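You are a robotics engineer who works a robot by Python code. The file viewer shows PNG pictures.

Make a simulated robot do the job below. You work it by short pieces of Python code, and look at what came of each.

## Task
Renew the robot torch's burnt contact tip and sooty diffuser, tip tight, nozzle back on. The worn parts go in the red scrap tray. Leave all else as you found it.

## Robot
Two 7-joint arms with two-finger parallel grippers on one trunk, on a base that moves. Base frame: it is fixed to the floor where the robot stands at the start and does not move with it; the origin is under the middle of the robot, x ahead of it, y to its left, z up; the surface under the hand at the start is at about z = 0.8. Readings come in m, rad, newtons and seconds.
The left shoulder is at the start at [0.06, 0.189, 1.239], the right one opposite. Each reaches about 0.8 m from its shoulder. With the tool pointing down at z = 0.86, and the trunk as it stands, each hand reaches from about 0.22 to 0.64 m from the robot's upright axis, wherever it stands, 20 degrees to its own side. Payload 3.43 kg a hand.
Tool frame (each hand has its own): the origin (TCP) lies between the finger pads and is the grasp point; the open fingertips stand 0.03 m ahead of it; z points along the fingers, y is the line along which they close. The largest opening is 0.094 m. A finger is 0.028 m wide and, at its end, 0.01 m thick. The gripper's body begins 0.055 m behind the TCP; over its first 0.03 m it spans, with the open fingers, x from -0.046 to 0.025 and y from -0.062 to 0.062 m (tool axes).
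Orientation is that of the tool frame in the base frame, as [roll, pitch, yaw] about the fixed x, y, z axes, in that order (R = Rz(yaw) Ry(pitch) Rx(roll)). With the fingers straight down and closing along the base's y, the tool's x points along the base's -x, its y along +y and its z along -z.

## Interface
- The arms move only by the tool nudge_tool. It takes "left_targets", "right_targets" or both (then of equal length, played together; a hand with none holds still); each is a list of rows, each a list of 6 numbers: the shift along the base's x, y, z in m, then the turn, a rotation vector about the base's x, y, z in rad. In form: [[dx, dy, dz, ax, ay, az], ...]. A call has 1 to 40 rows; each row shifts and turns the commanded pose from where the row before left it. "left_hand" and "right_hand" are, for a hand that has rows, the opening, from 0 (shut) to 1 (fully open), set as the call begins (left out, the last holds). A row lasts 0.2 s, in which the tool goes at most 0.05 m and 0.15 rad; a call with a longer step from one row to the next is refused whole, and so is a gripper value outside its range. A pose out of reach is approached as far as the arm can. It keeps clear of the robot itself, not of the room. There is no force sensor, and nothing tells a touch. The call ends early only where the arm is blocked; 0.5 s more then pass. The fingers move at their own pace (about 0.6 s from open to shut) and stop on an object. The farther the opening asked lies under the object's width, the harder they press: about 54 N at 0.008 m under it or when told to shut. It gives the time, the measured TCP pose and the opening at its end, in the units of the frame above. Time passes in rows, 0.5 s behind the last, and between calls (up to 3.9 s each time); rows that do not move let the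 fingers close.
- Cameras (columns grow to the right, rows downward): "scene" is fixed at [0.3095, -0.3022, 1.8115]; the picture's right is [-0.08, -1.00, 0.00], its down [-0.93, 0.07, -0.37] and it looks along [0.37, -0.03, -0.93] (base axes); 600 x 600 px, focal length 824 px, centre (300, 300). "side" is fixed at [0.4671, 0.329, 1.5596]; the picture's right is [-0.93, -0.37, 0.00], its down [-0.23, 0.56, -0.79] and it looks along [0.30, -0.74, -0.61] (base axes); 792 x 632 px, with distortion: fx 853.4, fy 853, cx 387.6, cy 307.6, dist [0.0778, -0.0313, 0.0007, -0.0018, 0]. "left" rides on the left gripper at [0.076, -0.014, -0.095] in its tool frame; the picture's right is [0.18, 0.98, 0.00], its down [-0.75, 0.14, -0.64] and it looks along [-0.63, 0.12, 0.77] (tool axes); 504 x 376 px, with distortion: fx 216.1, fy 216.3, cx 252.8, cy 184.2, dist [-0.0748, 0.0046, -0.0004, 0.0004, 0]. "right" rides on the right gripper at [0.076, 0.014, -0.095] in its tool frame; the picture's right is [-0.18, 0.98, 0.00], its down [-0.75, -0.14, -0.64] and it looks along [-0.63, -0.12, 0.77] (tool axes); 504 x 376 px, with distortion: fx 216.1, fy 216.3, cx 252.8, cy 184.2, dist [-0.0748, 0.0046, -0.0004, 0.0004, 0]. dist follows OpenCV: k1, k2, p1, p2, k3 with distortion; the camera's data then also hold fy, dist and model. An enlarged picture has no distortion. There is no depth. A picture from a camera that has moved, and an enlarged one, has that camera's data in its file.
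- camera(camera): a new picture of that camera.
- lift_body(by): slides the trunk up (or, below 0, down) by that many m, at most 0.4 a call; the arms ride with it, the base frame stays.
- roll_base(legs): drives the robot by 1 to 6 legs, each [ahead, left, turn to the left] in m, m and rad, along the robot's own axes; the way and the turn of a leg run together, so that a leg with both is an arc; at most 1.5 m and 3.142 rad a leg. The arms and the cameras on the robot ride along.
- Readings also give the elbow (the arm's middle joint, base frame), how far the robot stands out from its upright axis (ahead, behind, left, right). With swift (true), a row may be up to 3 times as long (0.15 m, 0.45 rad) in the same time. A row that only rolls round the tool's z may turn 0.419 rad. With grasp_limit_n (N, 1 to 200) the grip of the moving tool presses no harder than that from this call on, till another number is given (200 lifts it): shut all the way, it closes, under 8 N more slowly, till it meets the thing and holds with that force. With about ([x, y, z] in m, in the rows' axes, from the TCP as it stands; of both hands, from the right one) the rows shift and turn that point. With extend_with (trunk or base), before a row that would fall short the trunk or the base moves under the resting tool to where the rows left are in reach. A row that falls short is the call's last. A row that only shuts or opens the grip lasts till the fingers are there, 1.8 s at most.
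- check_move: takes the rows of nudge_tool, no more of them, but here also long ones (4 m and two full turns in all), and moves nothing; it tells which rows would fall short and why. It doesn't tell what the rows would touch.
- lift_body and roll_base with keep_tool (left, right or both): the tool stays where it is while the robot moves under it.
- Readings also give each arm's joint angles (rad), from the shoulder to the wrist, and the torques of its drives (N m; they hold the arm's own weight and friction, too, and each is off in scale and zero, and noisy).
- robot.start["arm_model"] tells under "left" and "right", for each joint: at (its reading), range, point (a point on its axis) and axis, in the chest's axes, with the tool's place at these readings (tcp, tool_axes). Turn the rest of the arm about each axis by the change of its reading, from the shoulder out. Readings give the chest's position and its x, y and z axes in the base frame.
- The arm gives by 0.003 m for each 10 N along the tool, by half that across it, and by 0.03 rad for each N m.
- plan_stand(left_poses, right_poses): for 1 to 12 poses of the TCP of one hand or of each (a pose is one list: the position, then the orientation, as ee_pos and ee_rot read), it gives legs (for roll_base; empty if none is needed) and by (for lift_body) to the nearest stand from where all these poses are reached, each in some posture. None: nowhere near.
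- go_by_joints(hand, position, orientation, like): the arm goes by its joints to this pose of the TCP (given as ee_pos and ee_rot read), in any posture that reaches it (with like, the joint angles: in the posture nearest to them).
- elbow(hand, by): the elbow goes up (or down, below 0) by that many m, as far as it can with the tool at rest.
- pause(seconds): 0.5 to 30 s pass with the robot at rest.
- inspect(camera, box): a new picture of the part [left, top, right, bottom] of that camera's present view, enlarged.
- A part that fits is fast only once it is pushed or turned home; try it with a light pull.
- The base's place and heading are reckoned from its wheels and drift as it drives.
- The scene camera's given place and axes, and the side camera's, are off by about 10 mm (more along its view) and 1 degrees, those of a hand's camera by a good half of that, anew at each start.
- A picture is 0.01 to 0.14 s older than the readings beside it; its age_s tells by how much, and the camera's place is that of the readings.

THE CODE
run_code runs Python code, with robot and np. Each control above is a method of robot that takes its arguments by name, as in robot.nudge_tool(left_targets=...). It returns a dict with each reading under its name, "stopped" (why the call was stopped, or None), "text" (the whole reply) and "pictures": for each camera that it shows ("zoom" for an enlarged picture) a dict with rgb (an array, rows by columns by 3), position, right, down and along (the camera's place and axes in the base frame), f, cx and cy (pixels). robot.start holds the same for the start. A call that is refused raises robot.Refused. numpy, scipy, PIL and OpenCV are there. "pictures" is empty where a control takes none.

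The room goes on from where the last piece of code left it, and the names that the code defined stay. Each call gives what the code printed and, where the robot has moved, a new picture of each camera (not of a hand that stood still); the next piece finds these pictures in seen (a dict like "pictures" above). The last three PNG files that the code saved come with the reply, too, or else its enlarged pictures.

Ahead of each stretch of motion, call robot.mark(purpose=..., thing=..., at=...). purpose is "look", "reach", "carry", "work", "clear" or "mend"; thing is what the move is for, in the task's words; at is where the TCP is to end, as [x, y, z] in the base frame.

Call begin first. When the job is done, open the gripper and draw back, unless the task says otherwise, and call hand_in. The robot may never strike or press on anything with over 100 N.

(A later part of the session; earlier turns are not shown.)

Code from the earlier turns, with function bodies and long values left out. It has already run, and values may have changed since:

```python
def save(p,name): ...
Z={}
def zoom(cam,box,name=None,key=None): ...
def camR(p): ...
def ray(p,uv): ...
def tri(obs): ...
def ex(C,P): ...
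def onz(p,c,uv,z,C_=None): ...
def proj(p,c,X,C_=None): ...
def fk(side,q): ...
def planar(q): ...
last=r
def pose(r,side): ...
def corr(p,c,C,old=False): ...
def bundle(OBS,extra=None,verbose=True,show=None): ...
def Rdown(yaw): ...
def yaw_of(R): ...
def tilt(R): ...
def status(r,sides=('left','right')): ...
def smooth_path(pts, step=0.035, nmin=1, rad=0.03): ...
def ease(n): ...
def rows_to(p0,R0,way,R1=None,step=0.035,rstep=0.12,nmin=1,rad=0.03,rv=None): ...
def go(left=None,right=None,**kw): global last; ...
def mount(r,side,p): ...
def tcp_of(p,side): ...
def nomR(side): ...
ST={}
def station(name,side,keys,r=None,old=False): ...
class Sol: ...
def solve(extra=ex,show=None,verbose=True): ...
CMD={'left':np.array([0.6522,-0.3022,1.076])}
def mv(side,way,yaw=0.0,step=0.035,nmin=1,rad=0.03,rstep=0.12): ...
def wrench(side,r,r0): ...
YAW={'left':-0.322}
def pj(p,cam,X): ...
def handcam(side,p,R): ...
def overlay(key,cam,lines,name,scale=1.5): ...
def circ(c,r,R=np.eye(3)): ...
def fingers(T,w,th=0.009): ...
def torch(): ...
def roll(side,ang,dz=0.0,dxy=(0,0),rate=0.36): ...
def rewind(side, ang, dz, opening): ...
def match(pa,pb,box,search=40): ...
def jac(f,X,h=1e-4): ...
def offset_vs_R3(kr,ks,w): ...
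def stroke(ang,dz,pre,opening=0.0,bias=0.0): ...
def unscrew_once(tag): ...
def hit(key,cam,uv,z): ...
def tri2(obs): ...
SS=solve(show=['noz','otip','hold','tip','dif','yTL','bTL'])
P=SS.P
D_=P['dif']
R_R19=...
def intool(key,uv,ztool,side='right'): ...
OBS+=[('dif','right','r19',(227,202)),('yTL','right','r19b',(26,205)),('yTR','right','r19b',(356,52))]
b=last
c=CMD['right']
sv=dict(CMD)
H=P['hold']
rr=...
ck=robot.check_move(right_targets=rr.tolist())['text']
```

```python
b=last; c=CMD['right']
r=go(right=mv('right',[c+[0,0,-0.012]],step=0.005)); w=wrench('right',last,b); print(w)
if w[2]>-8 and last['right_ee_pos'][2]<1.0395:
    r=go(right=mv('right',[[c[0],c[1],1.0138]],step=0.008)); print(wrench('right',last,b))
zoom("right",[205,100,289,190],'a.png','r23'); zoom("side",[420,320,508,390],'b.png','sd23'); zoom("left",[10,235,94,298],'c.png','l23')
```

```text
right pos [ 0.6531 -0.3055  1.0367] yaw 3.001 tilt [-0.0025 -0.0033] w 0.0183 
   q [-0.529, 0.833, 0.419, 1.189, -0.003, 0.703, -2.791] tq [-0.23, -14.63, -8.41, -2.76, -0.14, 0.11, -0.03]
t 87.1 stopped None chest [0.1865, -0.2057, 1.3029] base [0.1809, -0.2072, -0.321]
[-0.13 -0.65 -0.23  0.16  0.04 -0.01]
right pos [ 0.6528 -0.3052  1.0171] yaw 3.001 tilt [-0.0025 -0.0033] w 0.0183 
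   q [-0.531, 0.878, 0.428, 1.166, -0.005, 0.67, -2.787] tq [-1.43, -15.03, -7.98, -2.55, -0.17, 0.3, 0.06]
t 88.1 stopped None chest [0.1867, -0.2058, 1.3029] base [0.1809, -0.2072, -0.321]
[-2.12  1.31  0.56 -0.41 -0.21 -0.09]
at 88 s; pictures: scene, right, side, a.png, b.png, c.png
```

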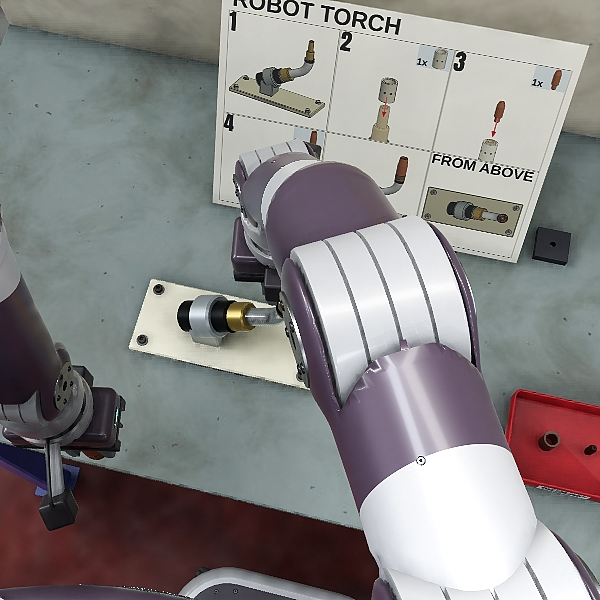

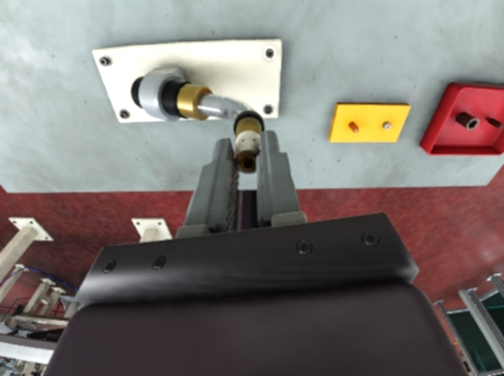

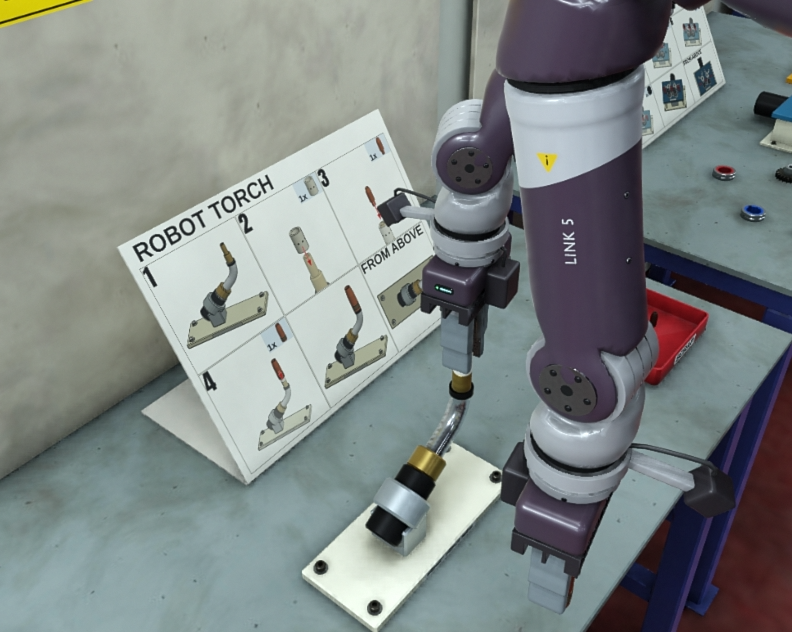

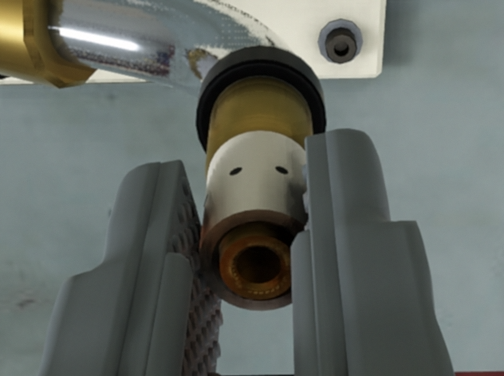

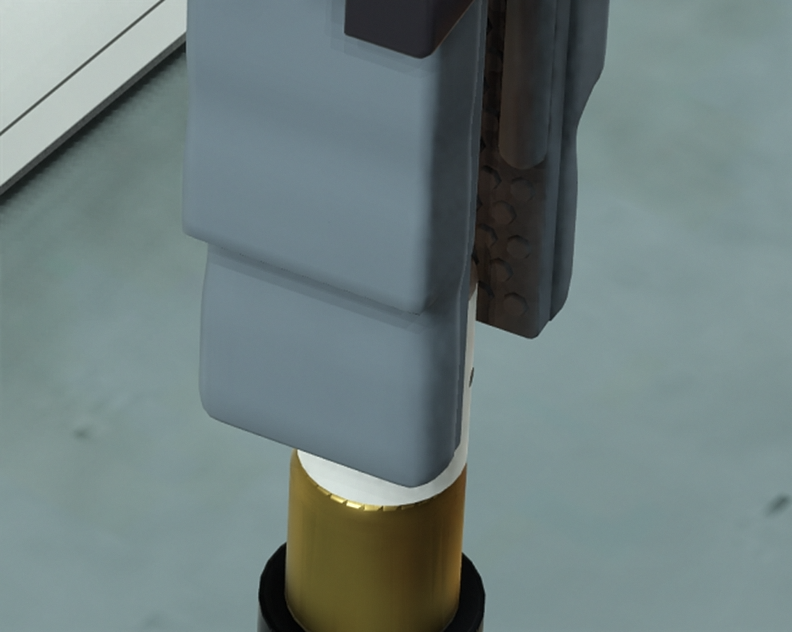

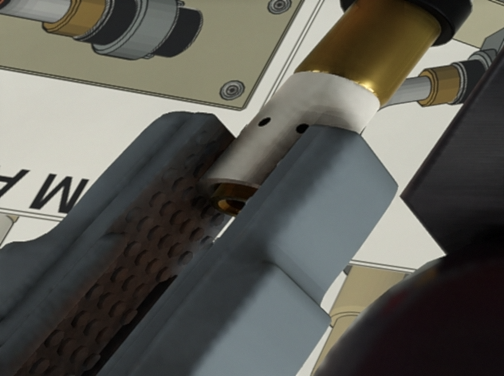

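```python
c=CMD['right']
robot.mark(purpose="work",thing="new diffuser: press it home",at=[0.6527,-0.3054,1.014])
r=go(right=mv('right',[c+[0,0,-0.003]],nmin=2)); print(wrench('right',last,b))
zoom("side",[420,320,508,390],'a.png','sd24')
robot.mark(purpose="clear",thing="new diffuser",at=[0.6527,-0.3054,1.055])
r=go(right=np.array([[0,0,0.0,0,0,0]]),right_hand=0.32,grasp_limit_n=200)
SS=solve(verbose=False); P=SS.P; T_=P['tip']; print(T_.round(4),P['yTL'].round(4))
c=CMD['right']; sv=dict(CMD)
rr=mv('right',[c+[0,0,0.055],[0.59,-0.385,1.04],[T_[0]-0.0003,T_[1]+0.0002,0.93],[T_[0]-0.0003,T_[1]+0.0002,0.872]],yaw=2.72-YAW['right'],step=0.033,rad=0.03)
ck=robot.check_move(right_targets=rr.tolist())['text']; print(len(rr),ck); print((c+np.cumsum(rr[:,:3],0)).round(4))
if 'every row' in ck:
    robot.mark(purpose="reach",thing="new contact tip",at=[float(T_[0]),float(T_[1]),0.844])
    r=go(right=rr); YAW['right']=2.72; R_R25=last
    zoom("right",[190,90,320,187],'b.png','r25')
    zoom("side",[420,320,508,390],'c.png','sd25')
else: CMD.update(sv)
```

```text
right pos [ 0.6528 -0.3052  1.0171] yaw 3.001 tilt [-0.0005 -0.0036] w 0.0183 
   q [-0.529, 0.883, 0.424, 1.161, -0.003, 0.674, -2.791] tq [-0.03, -11.14, -6.82, -2.2, -0.14, 0.05, 0.02]
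t 88.6 stopped None chest [0.1854, -0.2051, 1.303] base [0.1809, -0.2072, -0.321]
[ 2.98 -0.32 -7.04  0.05  0.58 -0.06]
right pos [ 0.6534 -0.307   1.0128] yaw 3.001 tilt [-0.0045 -0.003 ] w 0.0302 
   q [-0.529, 0.888, 0.426, 1.159, -0.003, 0.67, -2.791] tq [-1.18, -15.29, -8.8, -3.39, -0.22, 0.09, -0.01]
t 89.2 stopped None chest [0.187, -0.2063, 1.3023] base [0.1809, -0.2072, -0.321]
[ 0.5481 -0.4314  0.8324] [ 0.5849 -0.4146  0.8104]
13 every row is in reach
[[ 0.6525 -0.3055  1.0208]
 [ 0.6524 -0.3057  1.0421]
 [ 0.6412 -0.3199  1.0602]
 [ 0.6236 -0.3423  1.0539]
 [ 0.6061 -0.3646  1.0465]
 [ 0.59   -0.3844  1.0327]
 [ 0.5784 -0.3977  1.0096]
 [ 0.5686 -0.4084  0.9842]
 [ 0.5588 -0.4191  0.9588]
 [ 0.5508 -0.4279  0.9321]
 [ 0.5479 -0.4311  0.9033]
 [ 0.5478 -0.4312  0.882 ]
 [ 0.5478 -0.4312  0.872 ]]
right pos [ 0.5489 -0.4317  0.8752] yaw 2.72 tilt [ 0.0012 -0.0023] w 0.0302 
   q [-0.25, 0.972, 0.702, 1.3, -0.028, 0.164, -2.765] tq [-0.76, -12.63, -7.18, -1.35, -0.11, 0.14, 0.09]
t 92.3 stopped None chest [0.1848, -0.2071, 1.3029] base [0.1809, -0.2072, -0.321]
at 92 s; pictures: scene, right, side, a.png, b.png, c.png
```

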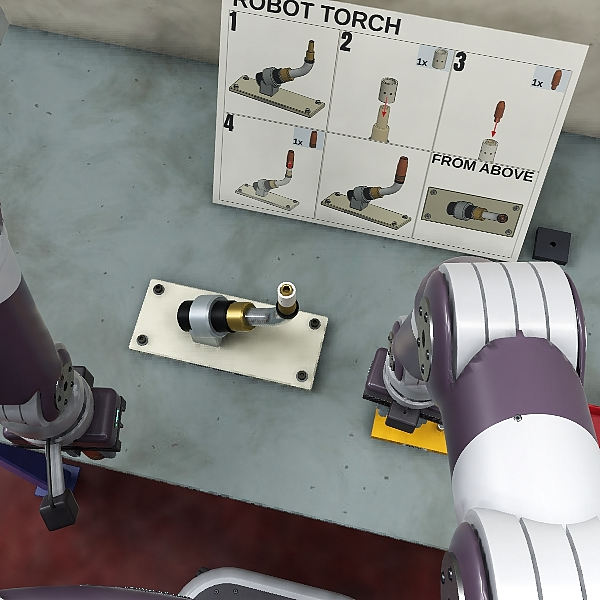

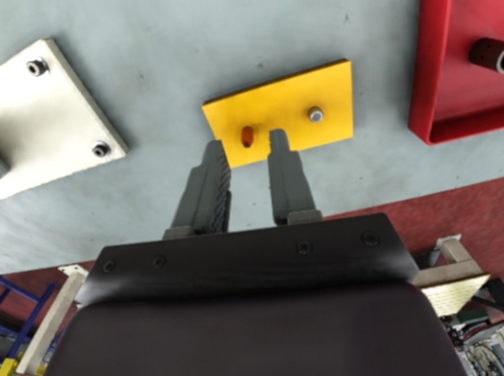

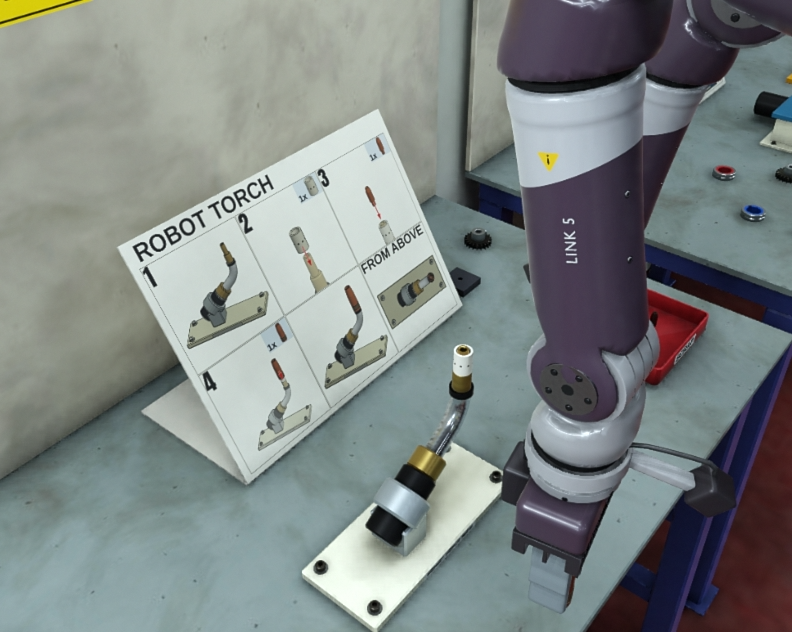

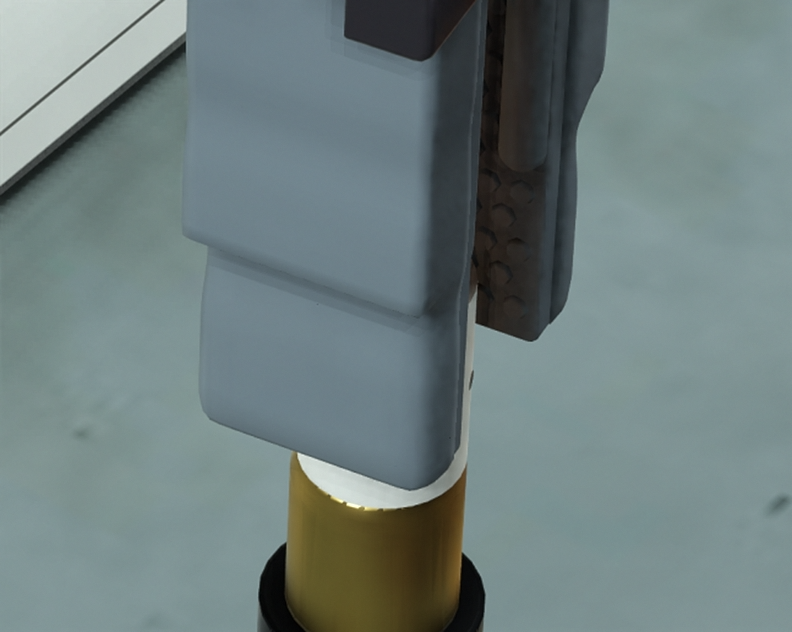

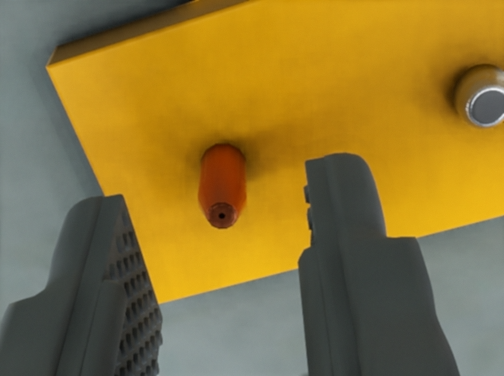

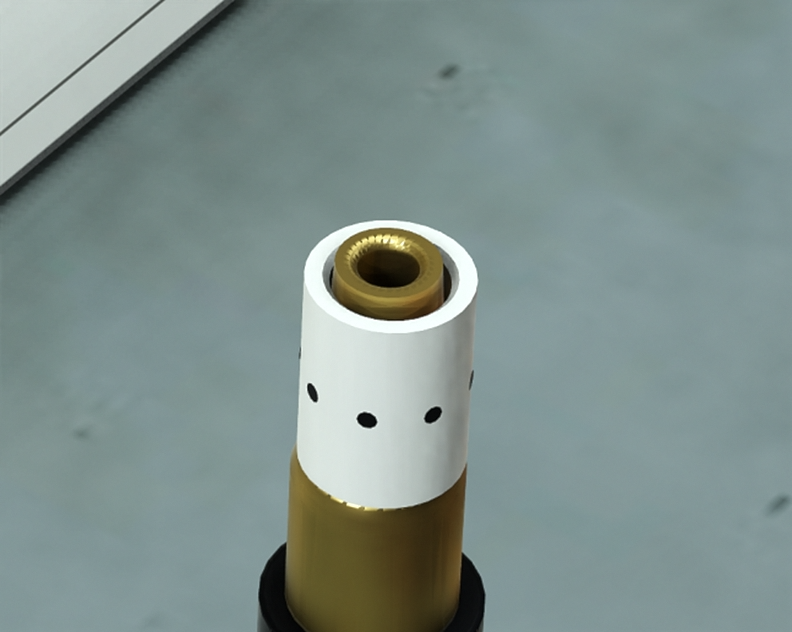

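```python
zoom("right",[195,50,365,177],'a.png','r25b')
zoom("right",[15,50,135,170],'b.png','r25c')
zoom("left",[0,65,100,140],'c.png','l25')
print(tcp_of(Z['r25'],'right')[0].round(4),CMD['right'])
```

```text
[ 0.549  -0.4343  0.8743] [ 0.54781204 -0.4311622   0.872     ]
at 92 s; pictures: a.png, b.png, c.png
```

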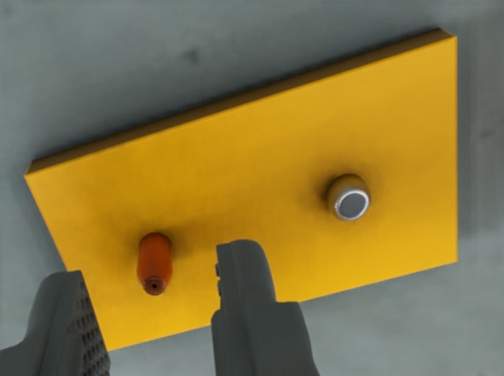

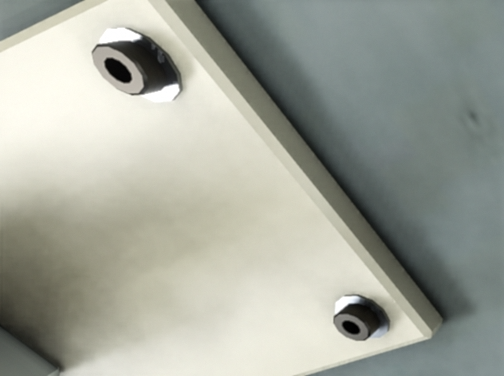

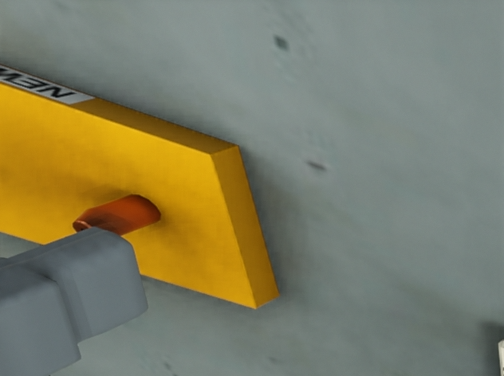

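```python
station('R25','right',['r25','r25b','r25c'],R_R25); ST['R25']['sg']=0.0012
OBS+=[('tip','right','r25',(221.5,215.3),0.7),('yTL','right','r25',(46,67)),('yTR','right','r25b',(457.5,37)),('yBR','right','r25b',(458,262)),('bTR','right','r25c',(118,70)),('bBR','right','r25c',(351,327))]
SS=solve(show=['hold','tip','yTL']); P=SS.P
p,R=SS.T['R25']; print('tip minus TCP',((P['tip']-p)*1000).round(2),'in tool',(R.T@(P['tip']-p)*1000).round(2))
```

```text
scene [-10.7  -1.   -0.4] [ 0.06 -0.53 -0.26] sd [1.6 1.8 1.4]
side [ 4.3  1.9 -1.4] [-0.43 -1.07  0.39] sd [1.6 1.4 1.5]
left [-0.4  0.8 -3.5] [-0.35 -0.05 -0.3 ] sd [0.3 0.5 0.7]
right [ 2.8  0.8 -2.6] [ 0.09 -0.07  0.42] sd [0.3 0.5 0.7]
odo [ 3.5 -3.8  0. ] [-0.   -0.   -0.83] sd [0.9 1.1 0.1]
finger [-0.51  1.02  0.06]
L0 [ 0.4206 -0.0113  1.1837] d [ 0.9 -0.3 -0.  -0.9  0.7  0.6] tilt [-0.0021  0.0008]
R0 [ 0.3756 -0.4631  1.1431] d [-0.8  0.1  0.5  1.4 -0.9  1.2] tilt [-0.0007  0.003 ]
L1 [ 0.575  -0.3445  1.2432] d [ 0.9 -1.   0.7 -0.8 -2.5  0.8] tilt [-0.0015  0.0034]
R1 [ 0.3998 -0.7605  1.1989] d [ 0.7 -0.3 -0.1 -2.  -0.  -0.9] tilt [-0.0027  0.0039]
L2 [ 0.652  -0.3026  1.0768] d [-0.4 -0.1  0.8 -0.1  1.3  0.6] tilt [-0.0014 -0.0011]
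L3 [ 0.6535 -0.3057  0.9942] d [-0.  -0.6 -0.4  0.  -0.2  0.1] tilt [ 0.     -0.0001]
L4 [ 0.6533 -0.3062  1.0843] d [ 0.1  0.2 -0.4 -0.2 -0.3 -0.7] tilt [ 0.0046 -0.0047]
R2 [ 0.6519 -0.3046  1.0695] d [ 0.   0.6 -1.   0.7 -0.4 -0.1] tilt [ 0.0016 -0.0019]
L5 [ 0.5108 -0.0946  0.9987] d [ 0.1  0.1 -0.2  0.5 -0.4 -0.4] tilt [-0.0019 -0.0028]
R3 [ 0.6527 -0.3053  1.0304] d [-1.  -0.1  0.4  0.1 -0.   0.1] tilt [-0.0004 -0.0036]
R15 [ 0.6518 -0.306   1.0127] d [-0.   0.1  0.2  0.8 -1.  -0.4] tilt [ 0.0028 -0.0046]
R19 [ 0.5312 -0.4828  0.8549] d [ 0.7  0.3  0.  -0.2 -0.2 -0.9] tilt [ 0.0007 -0.0051]
R25 [ 0.5478 -0.4326  0.8737] d [-1.1  0.4 -1.1 -0.4  3.   1.7] tilt [-0.0013 -0.0052]
hold [ 0.6528 -0.3055  0.9992] [0.3 0.4 0.7]
tip [ 0.5483 -0.4314  0.8325] [0.4 0.4 0.8]
yTL [ 0.585  -0.4148  0.8105] [0.4 0.4 0.8]
rms 0.7753281741477471
  big ('noz', 'left', 'l0_a', (189, 313)) [2.7 0.5]
  big ('bTR', 'left', 'l0_a', (276, 217)) [-2.5  1.4]
  big ('bTL', 'left', 'l2_b', (371, 292)) [2.5 1.2]
  big ('bBR', 'left', 'l5_b', (386, 246)) [0.8 2.2]
tip minus TCP [  0.5    1.21 -41.19] in tool [-0.07 -1.52 41.18]
at 92 s; pictures: none, as the robot has not moved
```

```python
c=CMD['right']; d=np.array([0.0006,0.0012,0])
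r=go(right=mv('right',[c+d+[0,0,-0.01],c+d+[0,0,-0.0295]],step=0.011)); R_R26=last
zoom("right",[190,110,320,207],'a.png','r26')
zoom("right",[170,50,380,207],'b.png','r26b')
zoom("right",[0,70,120,190],'c.png','r26c')
print(tcp_of(Z['r26'],'right')[0].round(4),CMD['right'])
```

```text
right pos [ 0.5488 -0.4298  0.844 ] yaw 2.72 tilt [-0.0015 -0.0033] w 0.0302 
   q [-0.253, 1.084, 0.684, 1.213, -0.03, 0.159, -2.758] tq [-0.36, -13.32, -6.1, -0.79, -0.24, -0.02, 0.08]
t 93.5 stopped None chest [0.185, -0.2071, 1.3029] base [0.1809, -0.2072, -0.321]
[ 0.5493 -0.4326  0.8439] [ 0.54841204 -0.4299622   0.8425    ]
at 93 s; pictures: scene, right, side, a.png, b.png, c.png
```

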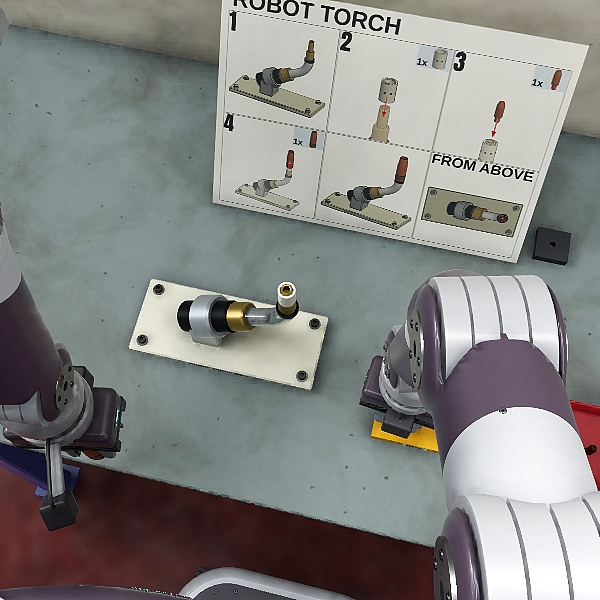

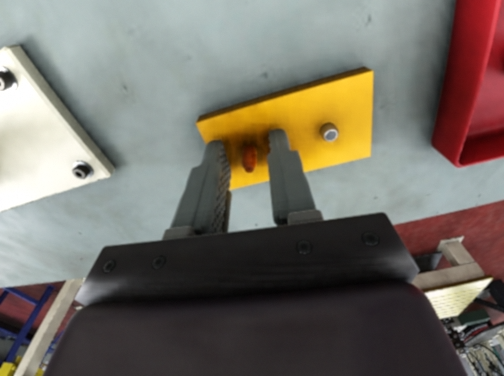

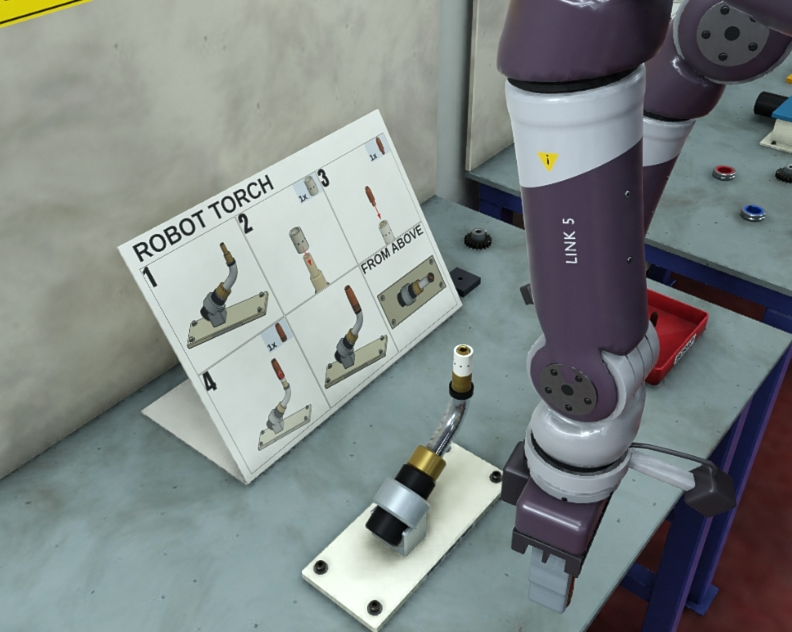

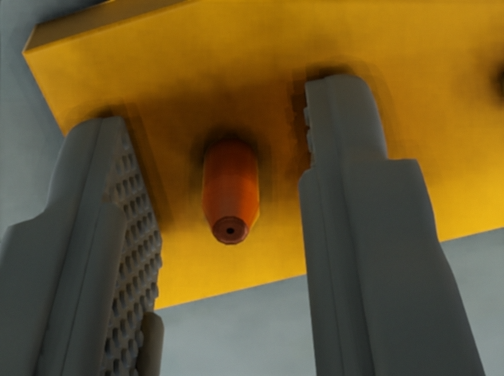

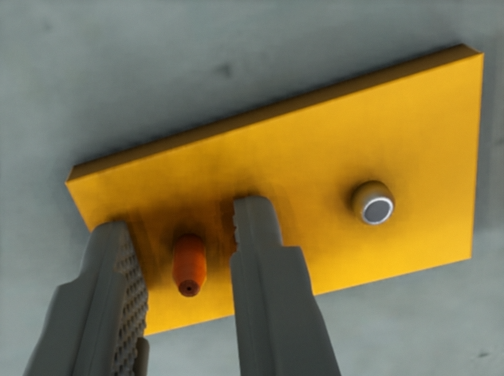

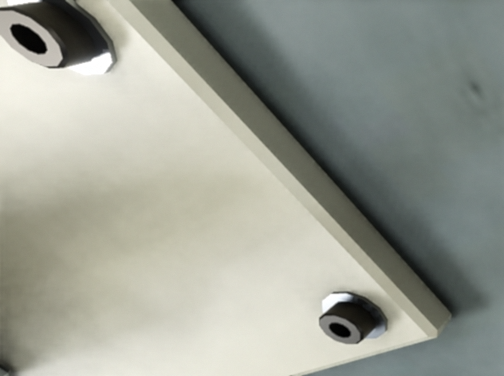

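```python
station('R26','right',['r26','r26b','r26c'],R_R26); ST['R26']['sg']=0.0012
OBS+=[('tip','right','r26',(230.5,230.7),0.7),('yTL','right','r26',(23,52)),('yTR','right','r26b',(484,54)),('yBR','right','r26b',(471,259)),('bTR','right','r26c',(29,40)),('bBR','right','r26c',(341,330))]
SS=solve(verbose=False); P=SS.P
p,R=SS.T['R26']; print(p.round(4),tilt(R).round(4),'tip minus TCP',((P['tip']-p)*1000).round(2),'in tool',(R.T@(P['tip']-p)*1000).round(2))
p,R=SS.T['R3']; print('old tip in tool at first grip',(R.T@(P['otip']-p)*1000).round(2))
```

```text
[ 0.5489 -0.4311  0.8434] [-0.0047 -0.0049] tip minus TCP [ -0.46  -0.29 -10.86] in tool [-0.27  0.38 10.86]
old tip in tool at first grip [-0.12  0.13  8.67]
at 93 s; pictures: none, as the robot has not moved
```

```python
r=go(right=np.zeros((1,6)),right_hand=0.0)
zoom("right",[205,115,289,178],None,'r27')
b=last; c=CMD['right']; H=P['hold']
robot.mark(purpose="carry",thing="new contact tip to the holder's thread",at=[0.6527,-0.3054,1.04])
r=go(right=mv('right',[c+[0,0,0.015]],step=0.007)); w=wrench('right',last,b); print(w)
if w[2]<6:
    c=CMD['right']; sv=dict(CMD)
    rr=mv('right',[c+[0,0,0.05],[0.595,-0.375,1.065],[H[0]-0.0004,H[1]+0.0002,1.075],[H[0]-0.0004,H[1]+0.0002,1.0435]],yaw=3.12-YAW['right'],step=0.033,rad=0.04)
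    ck=robot.check_move(right_targets=rr.tolist())['text']; print(len(rr),ck); print((c+np.cumsum(rr[:,:3],0)).round(4))
    if 'every row' in ck:
        r=go(right=rr); YAW['right']=3.12; R_R28=last
        zoom("right",[205,115,289,178],'a.png','r28'); zoom("side",[420,320,508,390],'b.png','sd28'); zoom("left",[10,240,94,303],'c.png','l28')
    else: CMD.update(sv)
```

```text
right pos [ 0.5477 -0.4316  0.8432] yaw 2.722 tilt [-0.001  -0.0046] w 0.0082 
   q [-0.251, 1.084, 0.684, 1.213, -0.03, 0.159, -2.759] tq [-0.98, -13.36, -6.35, -0.56, -0.2, 0.06, 0.07]
t 94.2 stopped None chest [0.185, -0.2071, 1.3029] base [0.1809, -0.2072, -0.321]
right pos [ 0.5476 -0.4297  0.8593] yaw 2.722 tilt [-0.001  -0.0046] w 0.0082 
   q [-0.253, 1.031, 0.691, 1.255, -0.03, 0.164, -2.759] tq [-0.63, -12.7, -6.78, -1.1, -0.12, 0.13, -0.02]
t 95.2 stopped None chest [0.1849, -0.2071, 1.3029] base [0.1809, -0.2072, -0.321]
[ 2.71 -0.71 -2.46  0.66  0.58  0.06]
13 every row is in reach
[[ 0.5484 -0.43    0.8677]
 [ 0.5486 -0.4298  0.8893]
 [ 0.5521 -0.4256  0.9184]
 [ 0.5597 -0.4166  0.9457]
 [ 0.5677 -0.4072  0.9727]
 [ 0.5757 -0.3978  0.9998]
 [ 0.5837 -0.3883  1.0268]
 [ 0.5943 -0.3757  1.0512]
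 [ 0.6105 -0.3561  1.0662]
 [ 0.6291 -0.3335  1.071 ]
 [ 0.6479 -0.3108  1.0725]
 [ 0.6524 -0.3053  1.0537]
 [ 0.6524 -0.3053  1.0435]]
right pos [ 0.6517 -0.3049  1.0442] yaw 3.12 tilt [-0.0019  0.0026] w 0.0082 
   q [-0.527, 0.808, 0.419, 1.206, 0.002, 0.705, -2.913] tq [-0.61, -14.66, -9.07, -3.36, -0.19, 0.12, 0.06]
t 98.3 stopped None chest [0.185, -0.2066, 1.3029] base [0.1809, -0.2072, -0.32]
at 98 s; pictures: scene, right, side, a.png, b.png, c.png
```

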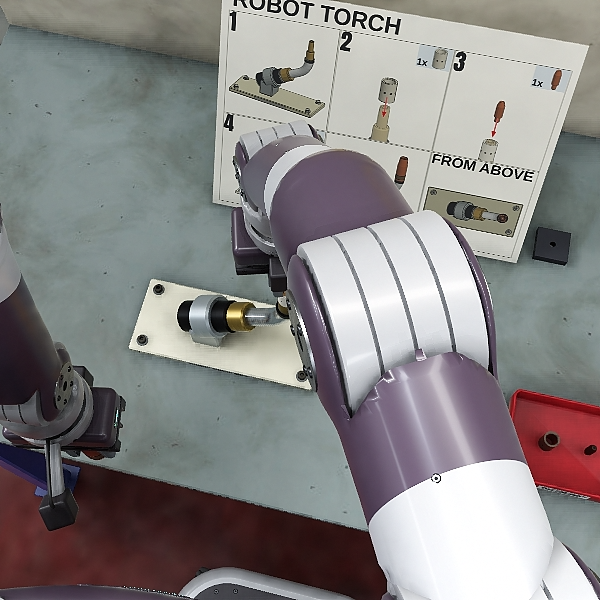

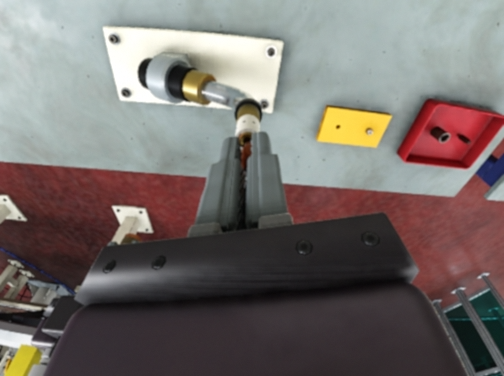

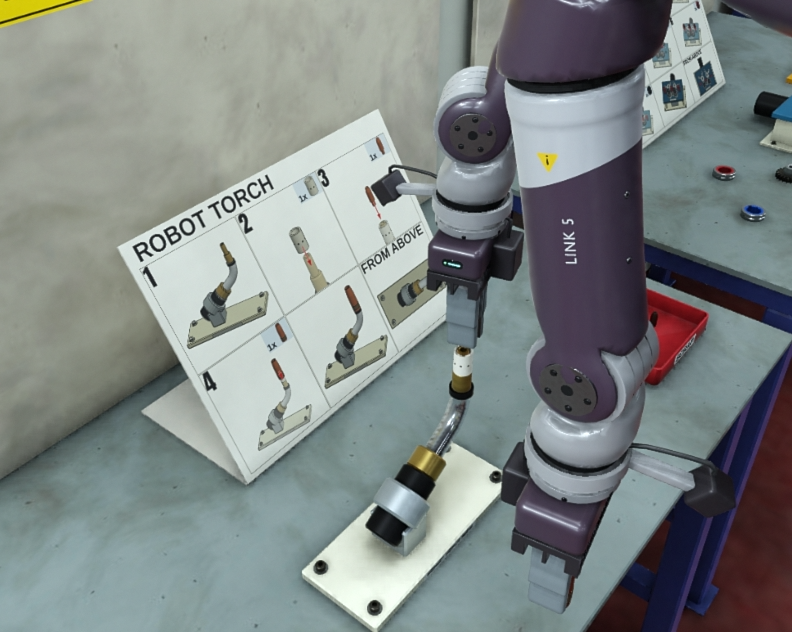

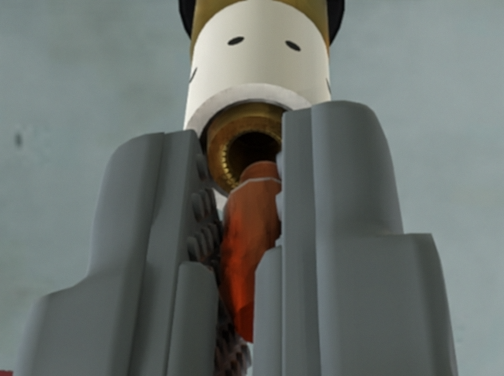

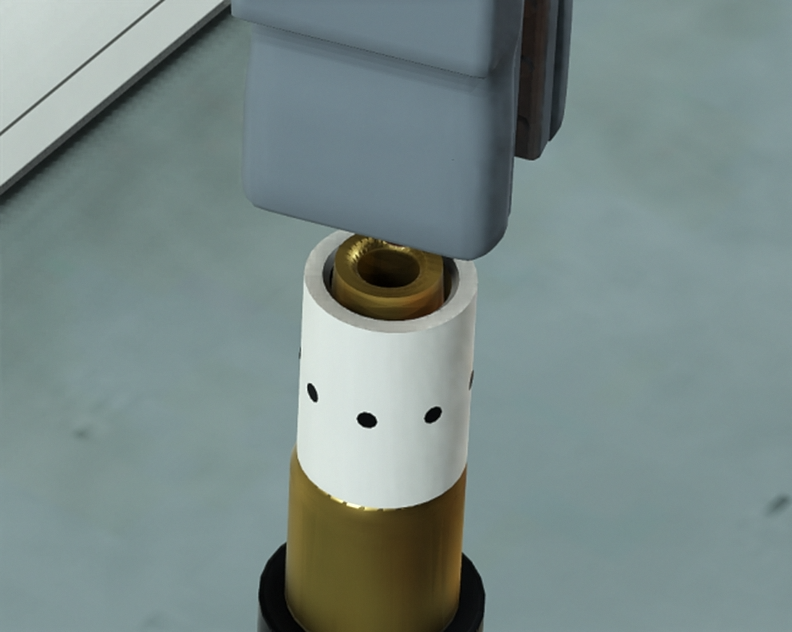

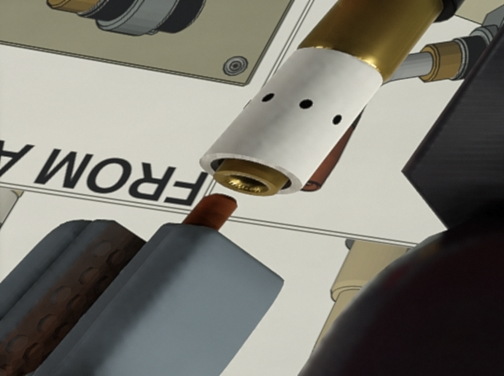

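```python
c=CMD['right']
r=go(right=np.array([[0.00065,0.00095,-0.001,0,0,0],[0,0,-0.002,0,0,0]])); CMD['right']=c+[0.00065,0.00095,-0.003]
zoom("right",[225,125,275,162],'a.png','r29'); zoom("side",[445,335,485,367],'b.png','sd29'); zoom("left",[28,255,70,287],'c.png','l29')
```

```text
right pos [ 0.6541 -0.3053  1.0413] yaw 3.12 tilt [-0.0019  0.0026] w 0.0082 
   q [-0.529, 0.822, 0.415, 1.192, 0.002, 0.709, -2.911] tq [-0.45, -15.14, -8.98, -3.49, -0.19, -0.01, 0.08]
t 98.9 stopped None chest [0.1863, -0.2065, 1.3018] base [0.1809, -0.2072, -0.321]
at 99 s; pictures: scene, right, side, a.png, b.png, c.png
```

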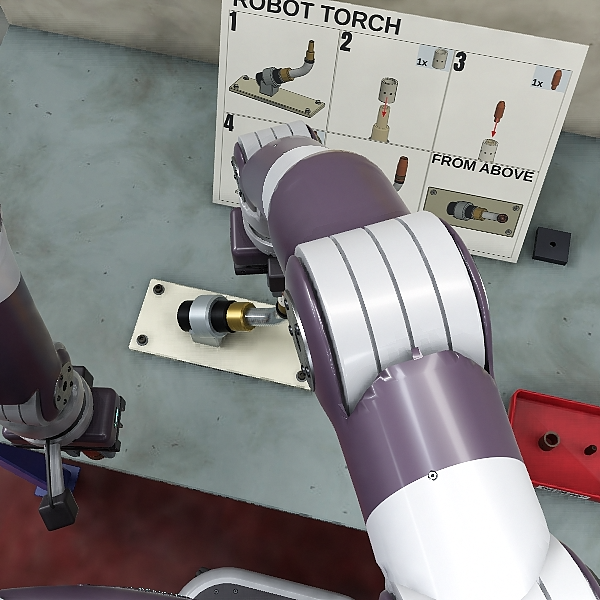

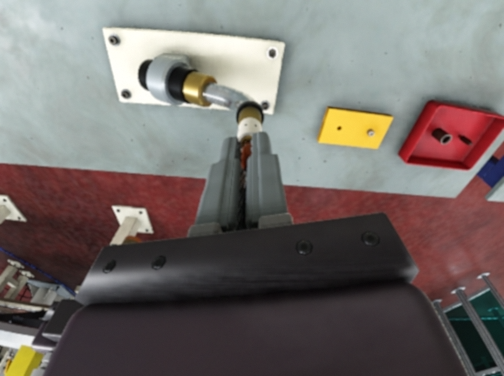

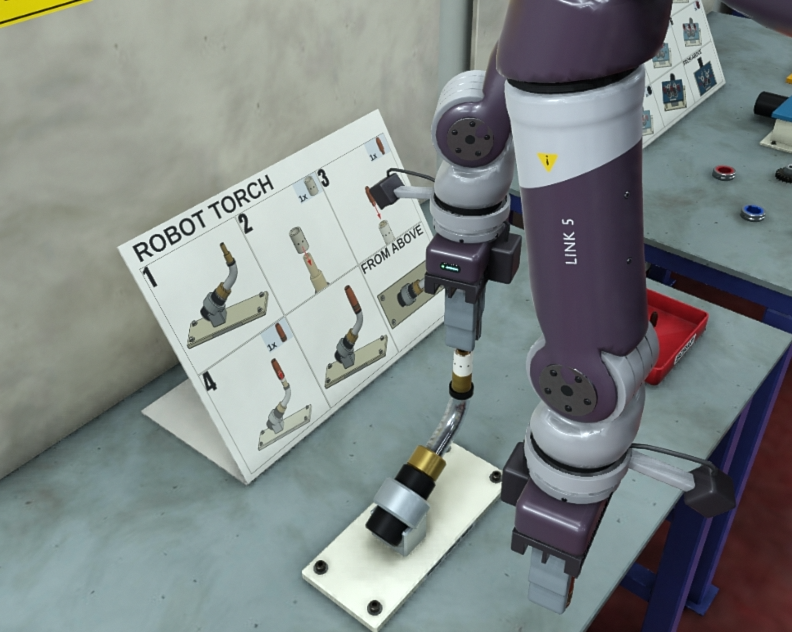

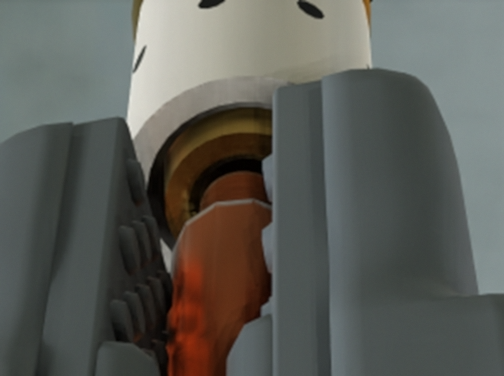

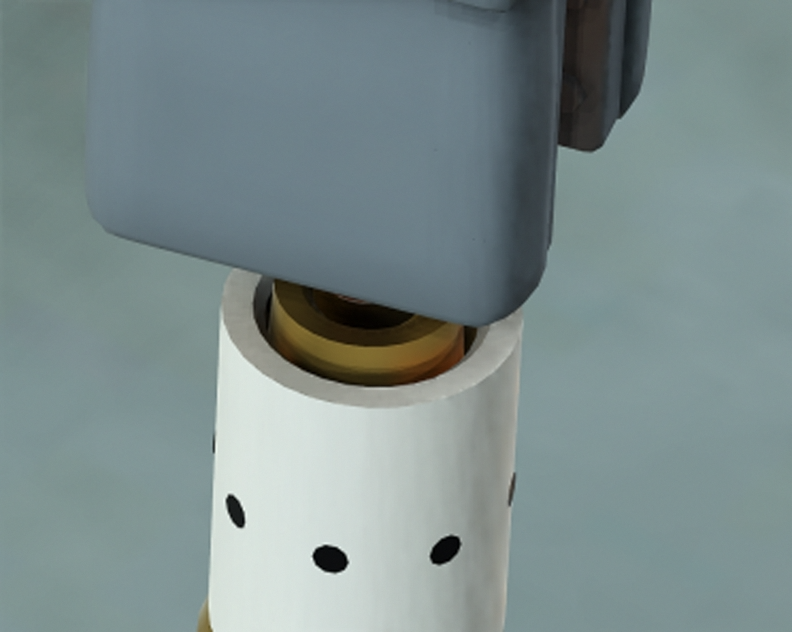

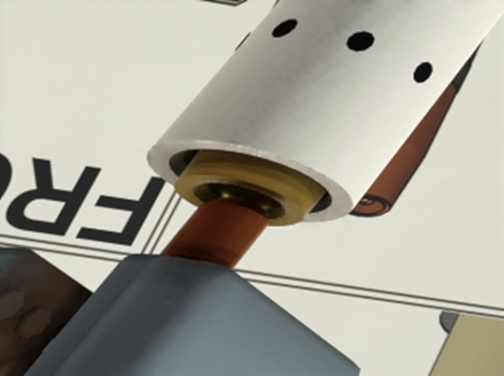

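```python
robot.mark(purpose="work",thing="new contact tip: screw it in tight",at=[0.6528,-0.3054,1.032])
b=last; BASE_T=last; c=CMD['right']
r=go(right=mv('right',[c+[-0.0002,-0.0002,-0.0055]],step=0.003)); print(wrench('right',last,b),CMD['right'])
zoom("right",[205,115,289,178],'a.png','r30'); zoom("side",[420,320,508,390],'b.png','sd30'); zoom("left",[10,240,94,303],'c.png','l30')
```

```text
right pos [ 0.6522 -0.3051  1.038 ] yaw 3.12 tilt [-0.0019  0.0026] w 0.0082 
   q [-0.527, 0.831, 0.419, 1.19, 0.002, 0.702, -2.913] tq [-0.57, -12.22, -7.33, -3.0, -0.42, -0.16, 0.01]
t 99.9 stopped None chest [0.1849, -0.2059, 1.3026] base [0.1809, -0.2072, -0.32]
[ 2.48  0.46 -6.26 -0.32  0.29  0.07] [ 0.65282273 -0.30459698  1.035     ]
at 100 s; pictures: scene, right, side, a.png, b.png, c.png
```

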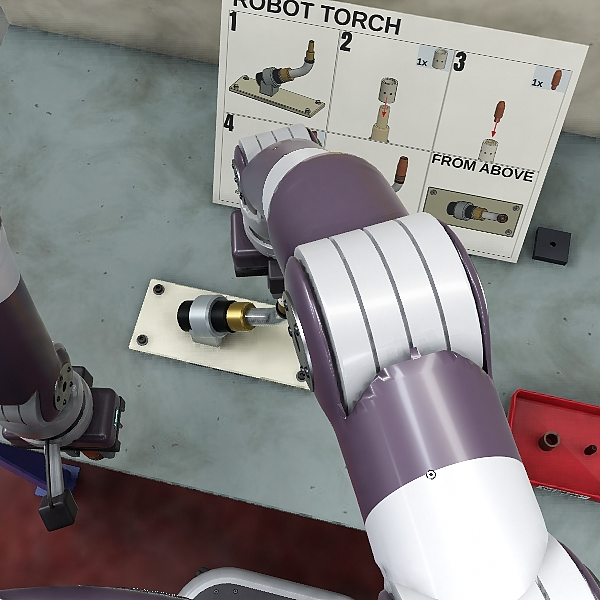

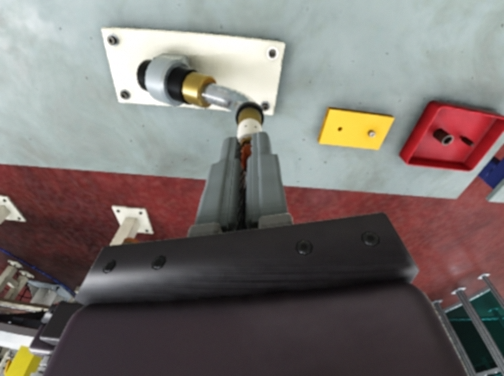

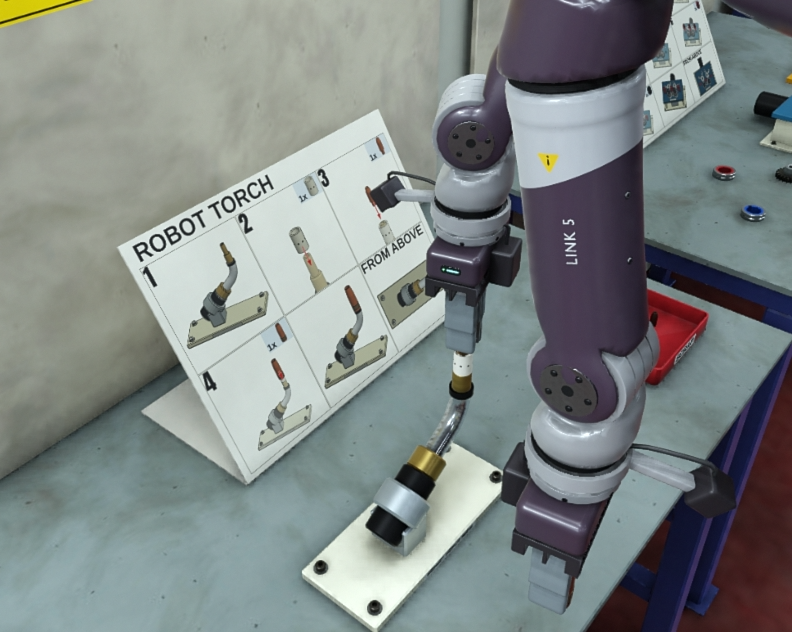

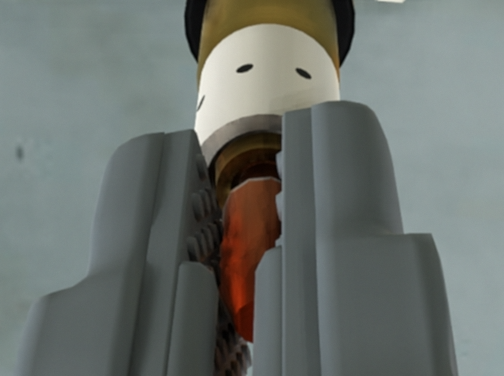

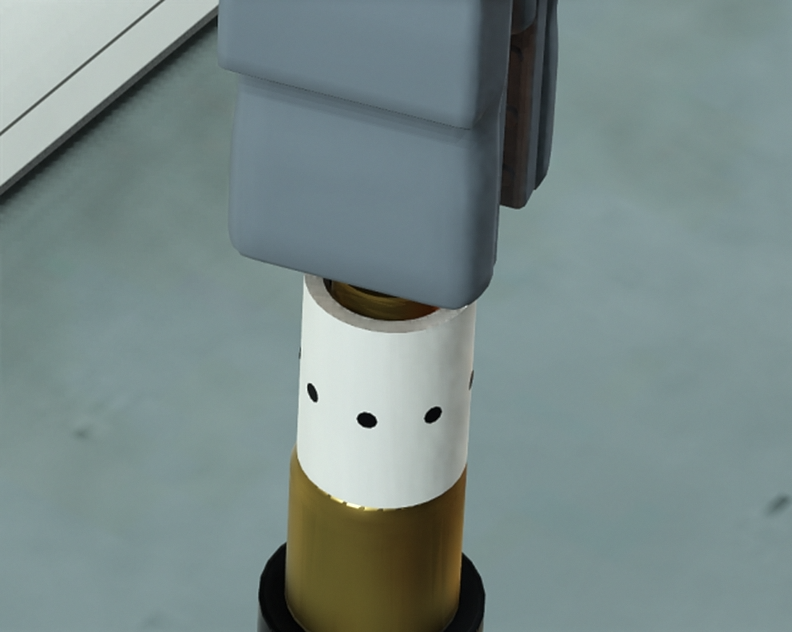

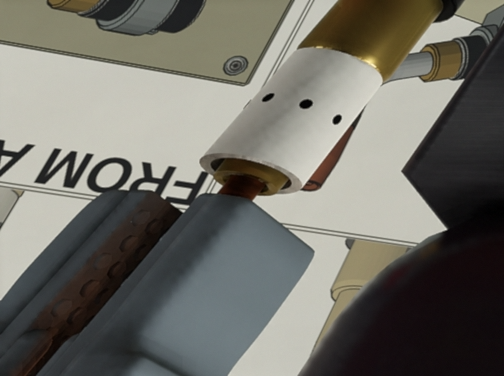

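```python
r=go(right=roll('right',-5.8,-0.00115,dxy=(-0.0003,-0.0003),rate=0.34)); YAW['right']-=5.8; CMD['right']=CMD['right']+[-0.0003,-0.0003,-0.00115]
print(wrench('right',last,BASE_T),CMD['right'])
zoom("right",[190,110,320,207],'a.png','r31'); zoom("side",[400,310,532,415],'b.png','sd31'); zoom("left",[10,240,94,303],'c.png','l31')
```

```text
right pos [ 0.6526 -0.3044  1.036 ] yaw -2.678 tilt [0.0029 0.0055] w 0.0082 
   q [-0.527, 0.829, 0.424, 1.185, 0.005, 0.698, 2.88] tq [-0.36, -12.38, -7.59, -2.73, -0.34, -0.14, 0.08]
t 104.1 stopped None chest [0.1848, -0.2058, 1.3025] base [0.1809, -0.2072, -0.321]
[ 1.59  0.04 -5.5  -0.2   0.14  0.  ] [ 0.65252273 -0.30489698  1.03385   ]
at 104 s; pictures: scene, right, side, a.png, b.png, c.png
```

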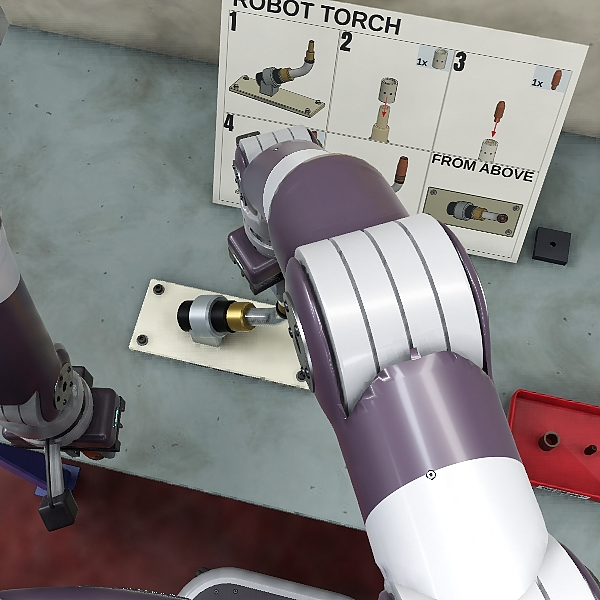

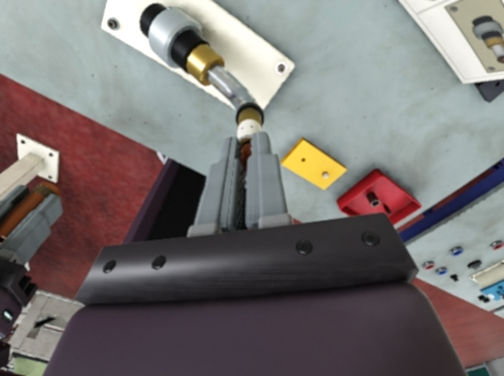

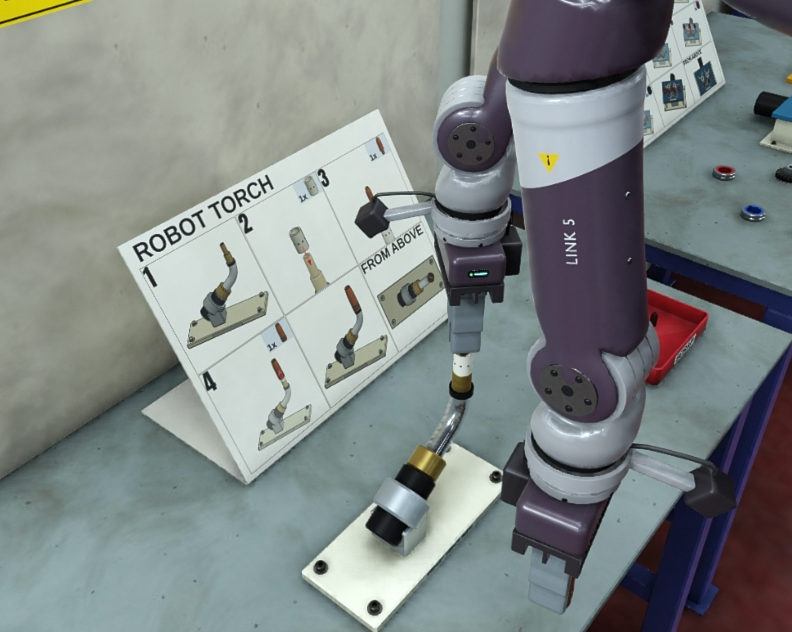

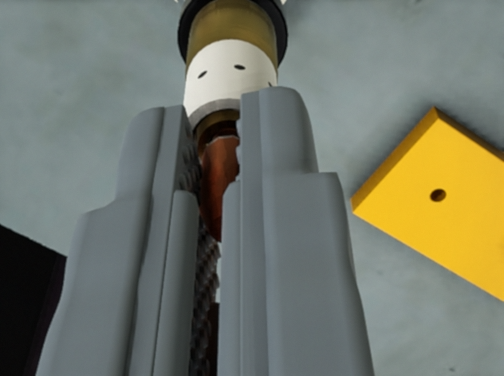

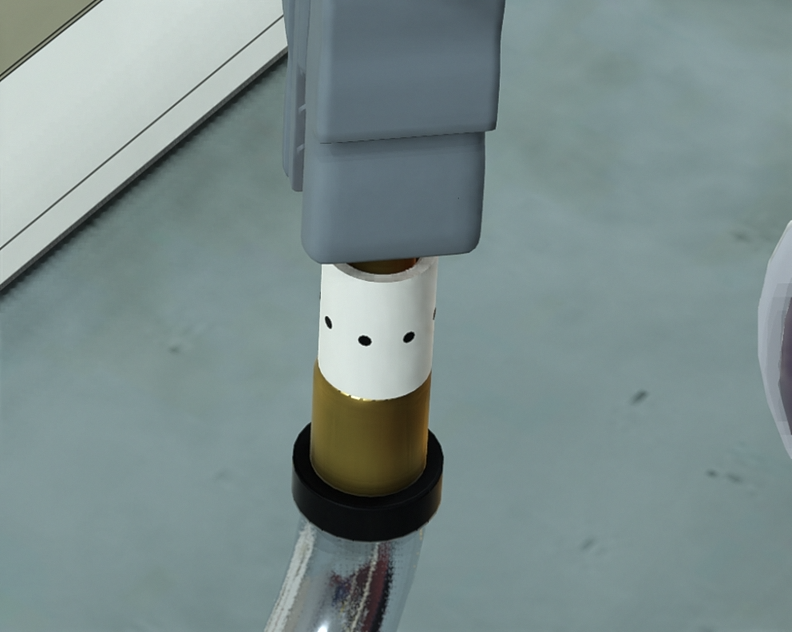

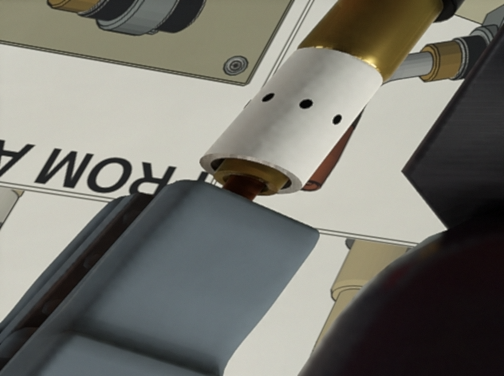

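```python
c=CMD['right']
r=go(right=mv('right',[c+[0,0,0.0045]],nmin=2)); print(wrench('right',last,BASE_T),CMD['right'])
zoom("left",[10,240,94,303],'c.png','l32'); zoom("side",[400,310,532,415],None,'sd32')
print(match(Z['sd31'],Z['sd32'],(300,100,500,200)))
```

```text
right pos [ 0.6526 -0.3043  1.036 ] yaw -2.679 tilt [0.002  0.0028] w 0.0082 
   q [-0.529, 0.824, 0.428, 1.19, 0.003, 0.696, 2.883] tq [-1.62, -18.59, -11.61, -4.58, 0.08, 0.09, -0.03]
t 104.6 stopped None chest [0.1867, -0.2062, 1.3028] base [0.1809, -0.2072, -0.321]
[-1.56  1.99  7.74  0.11 -0.1   0.11] [ 0.65252273 -0.30489698  1.03835   ]
(array([-1.02789288,  0.10942382]), np.float32(0.99282056))
at 105 s; pictures: scene, side, c.png
```

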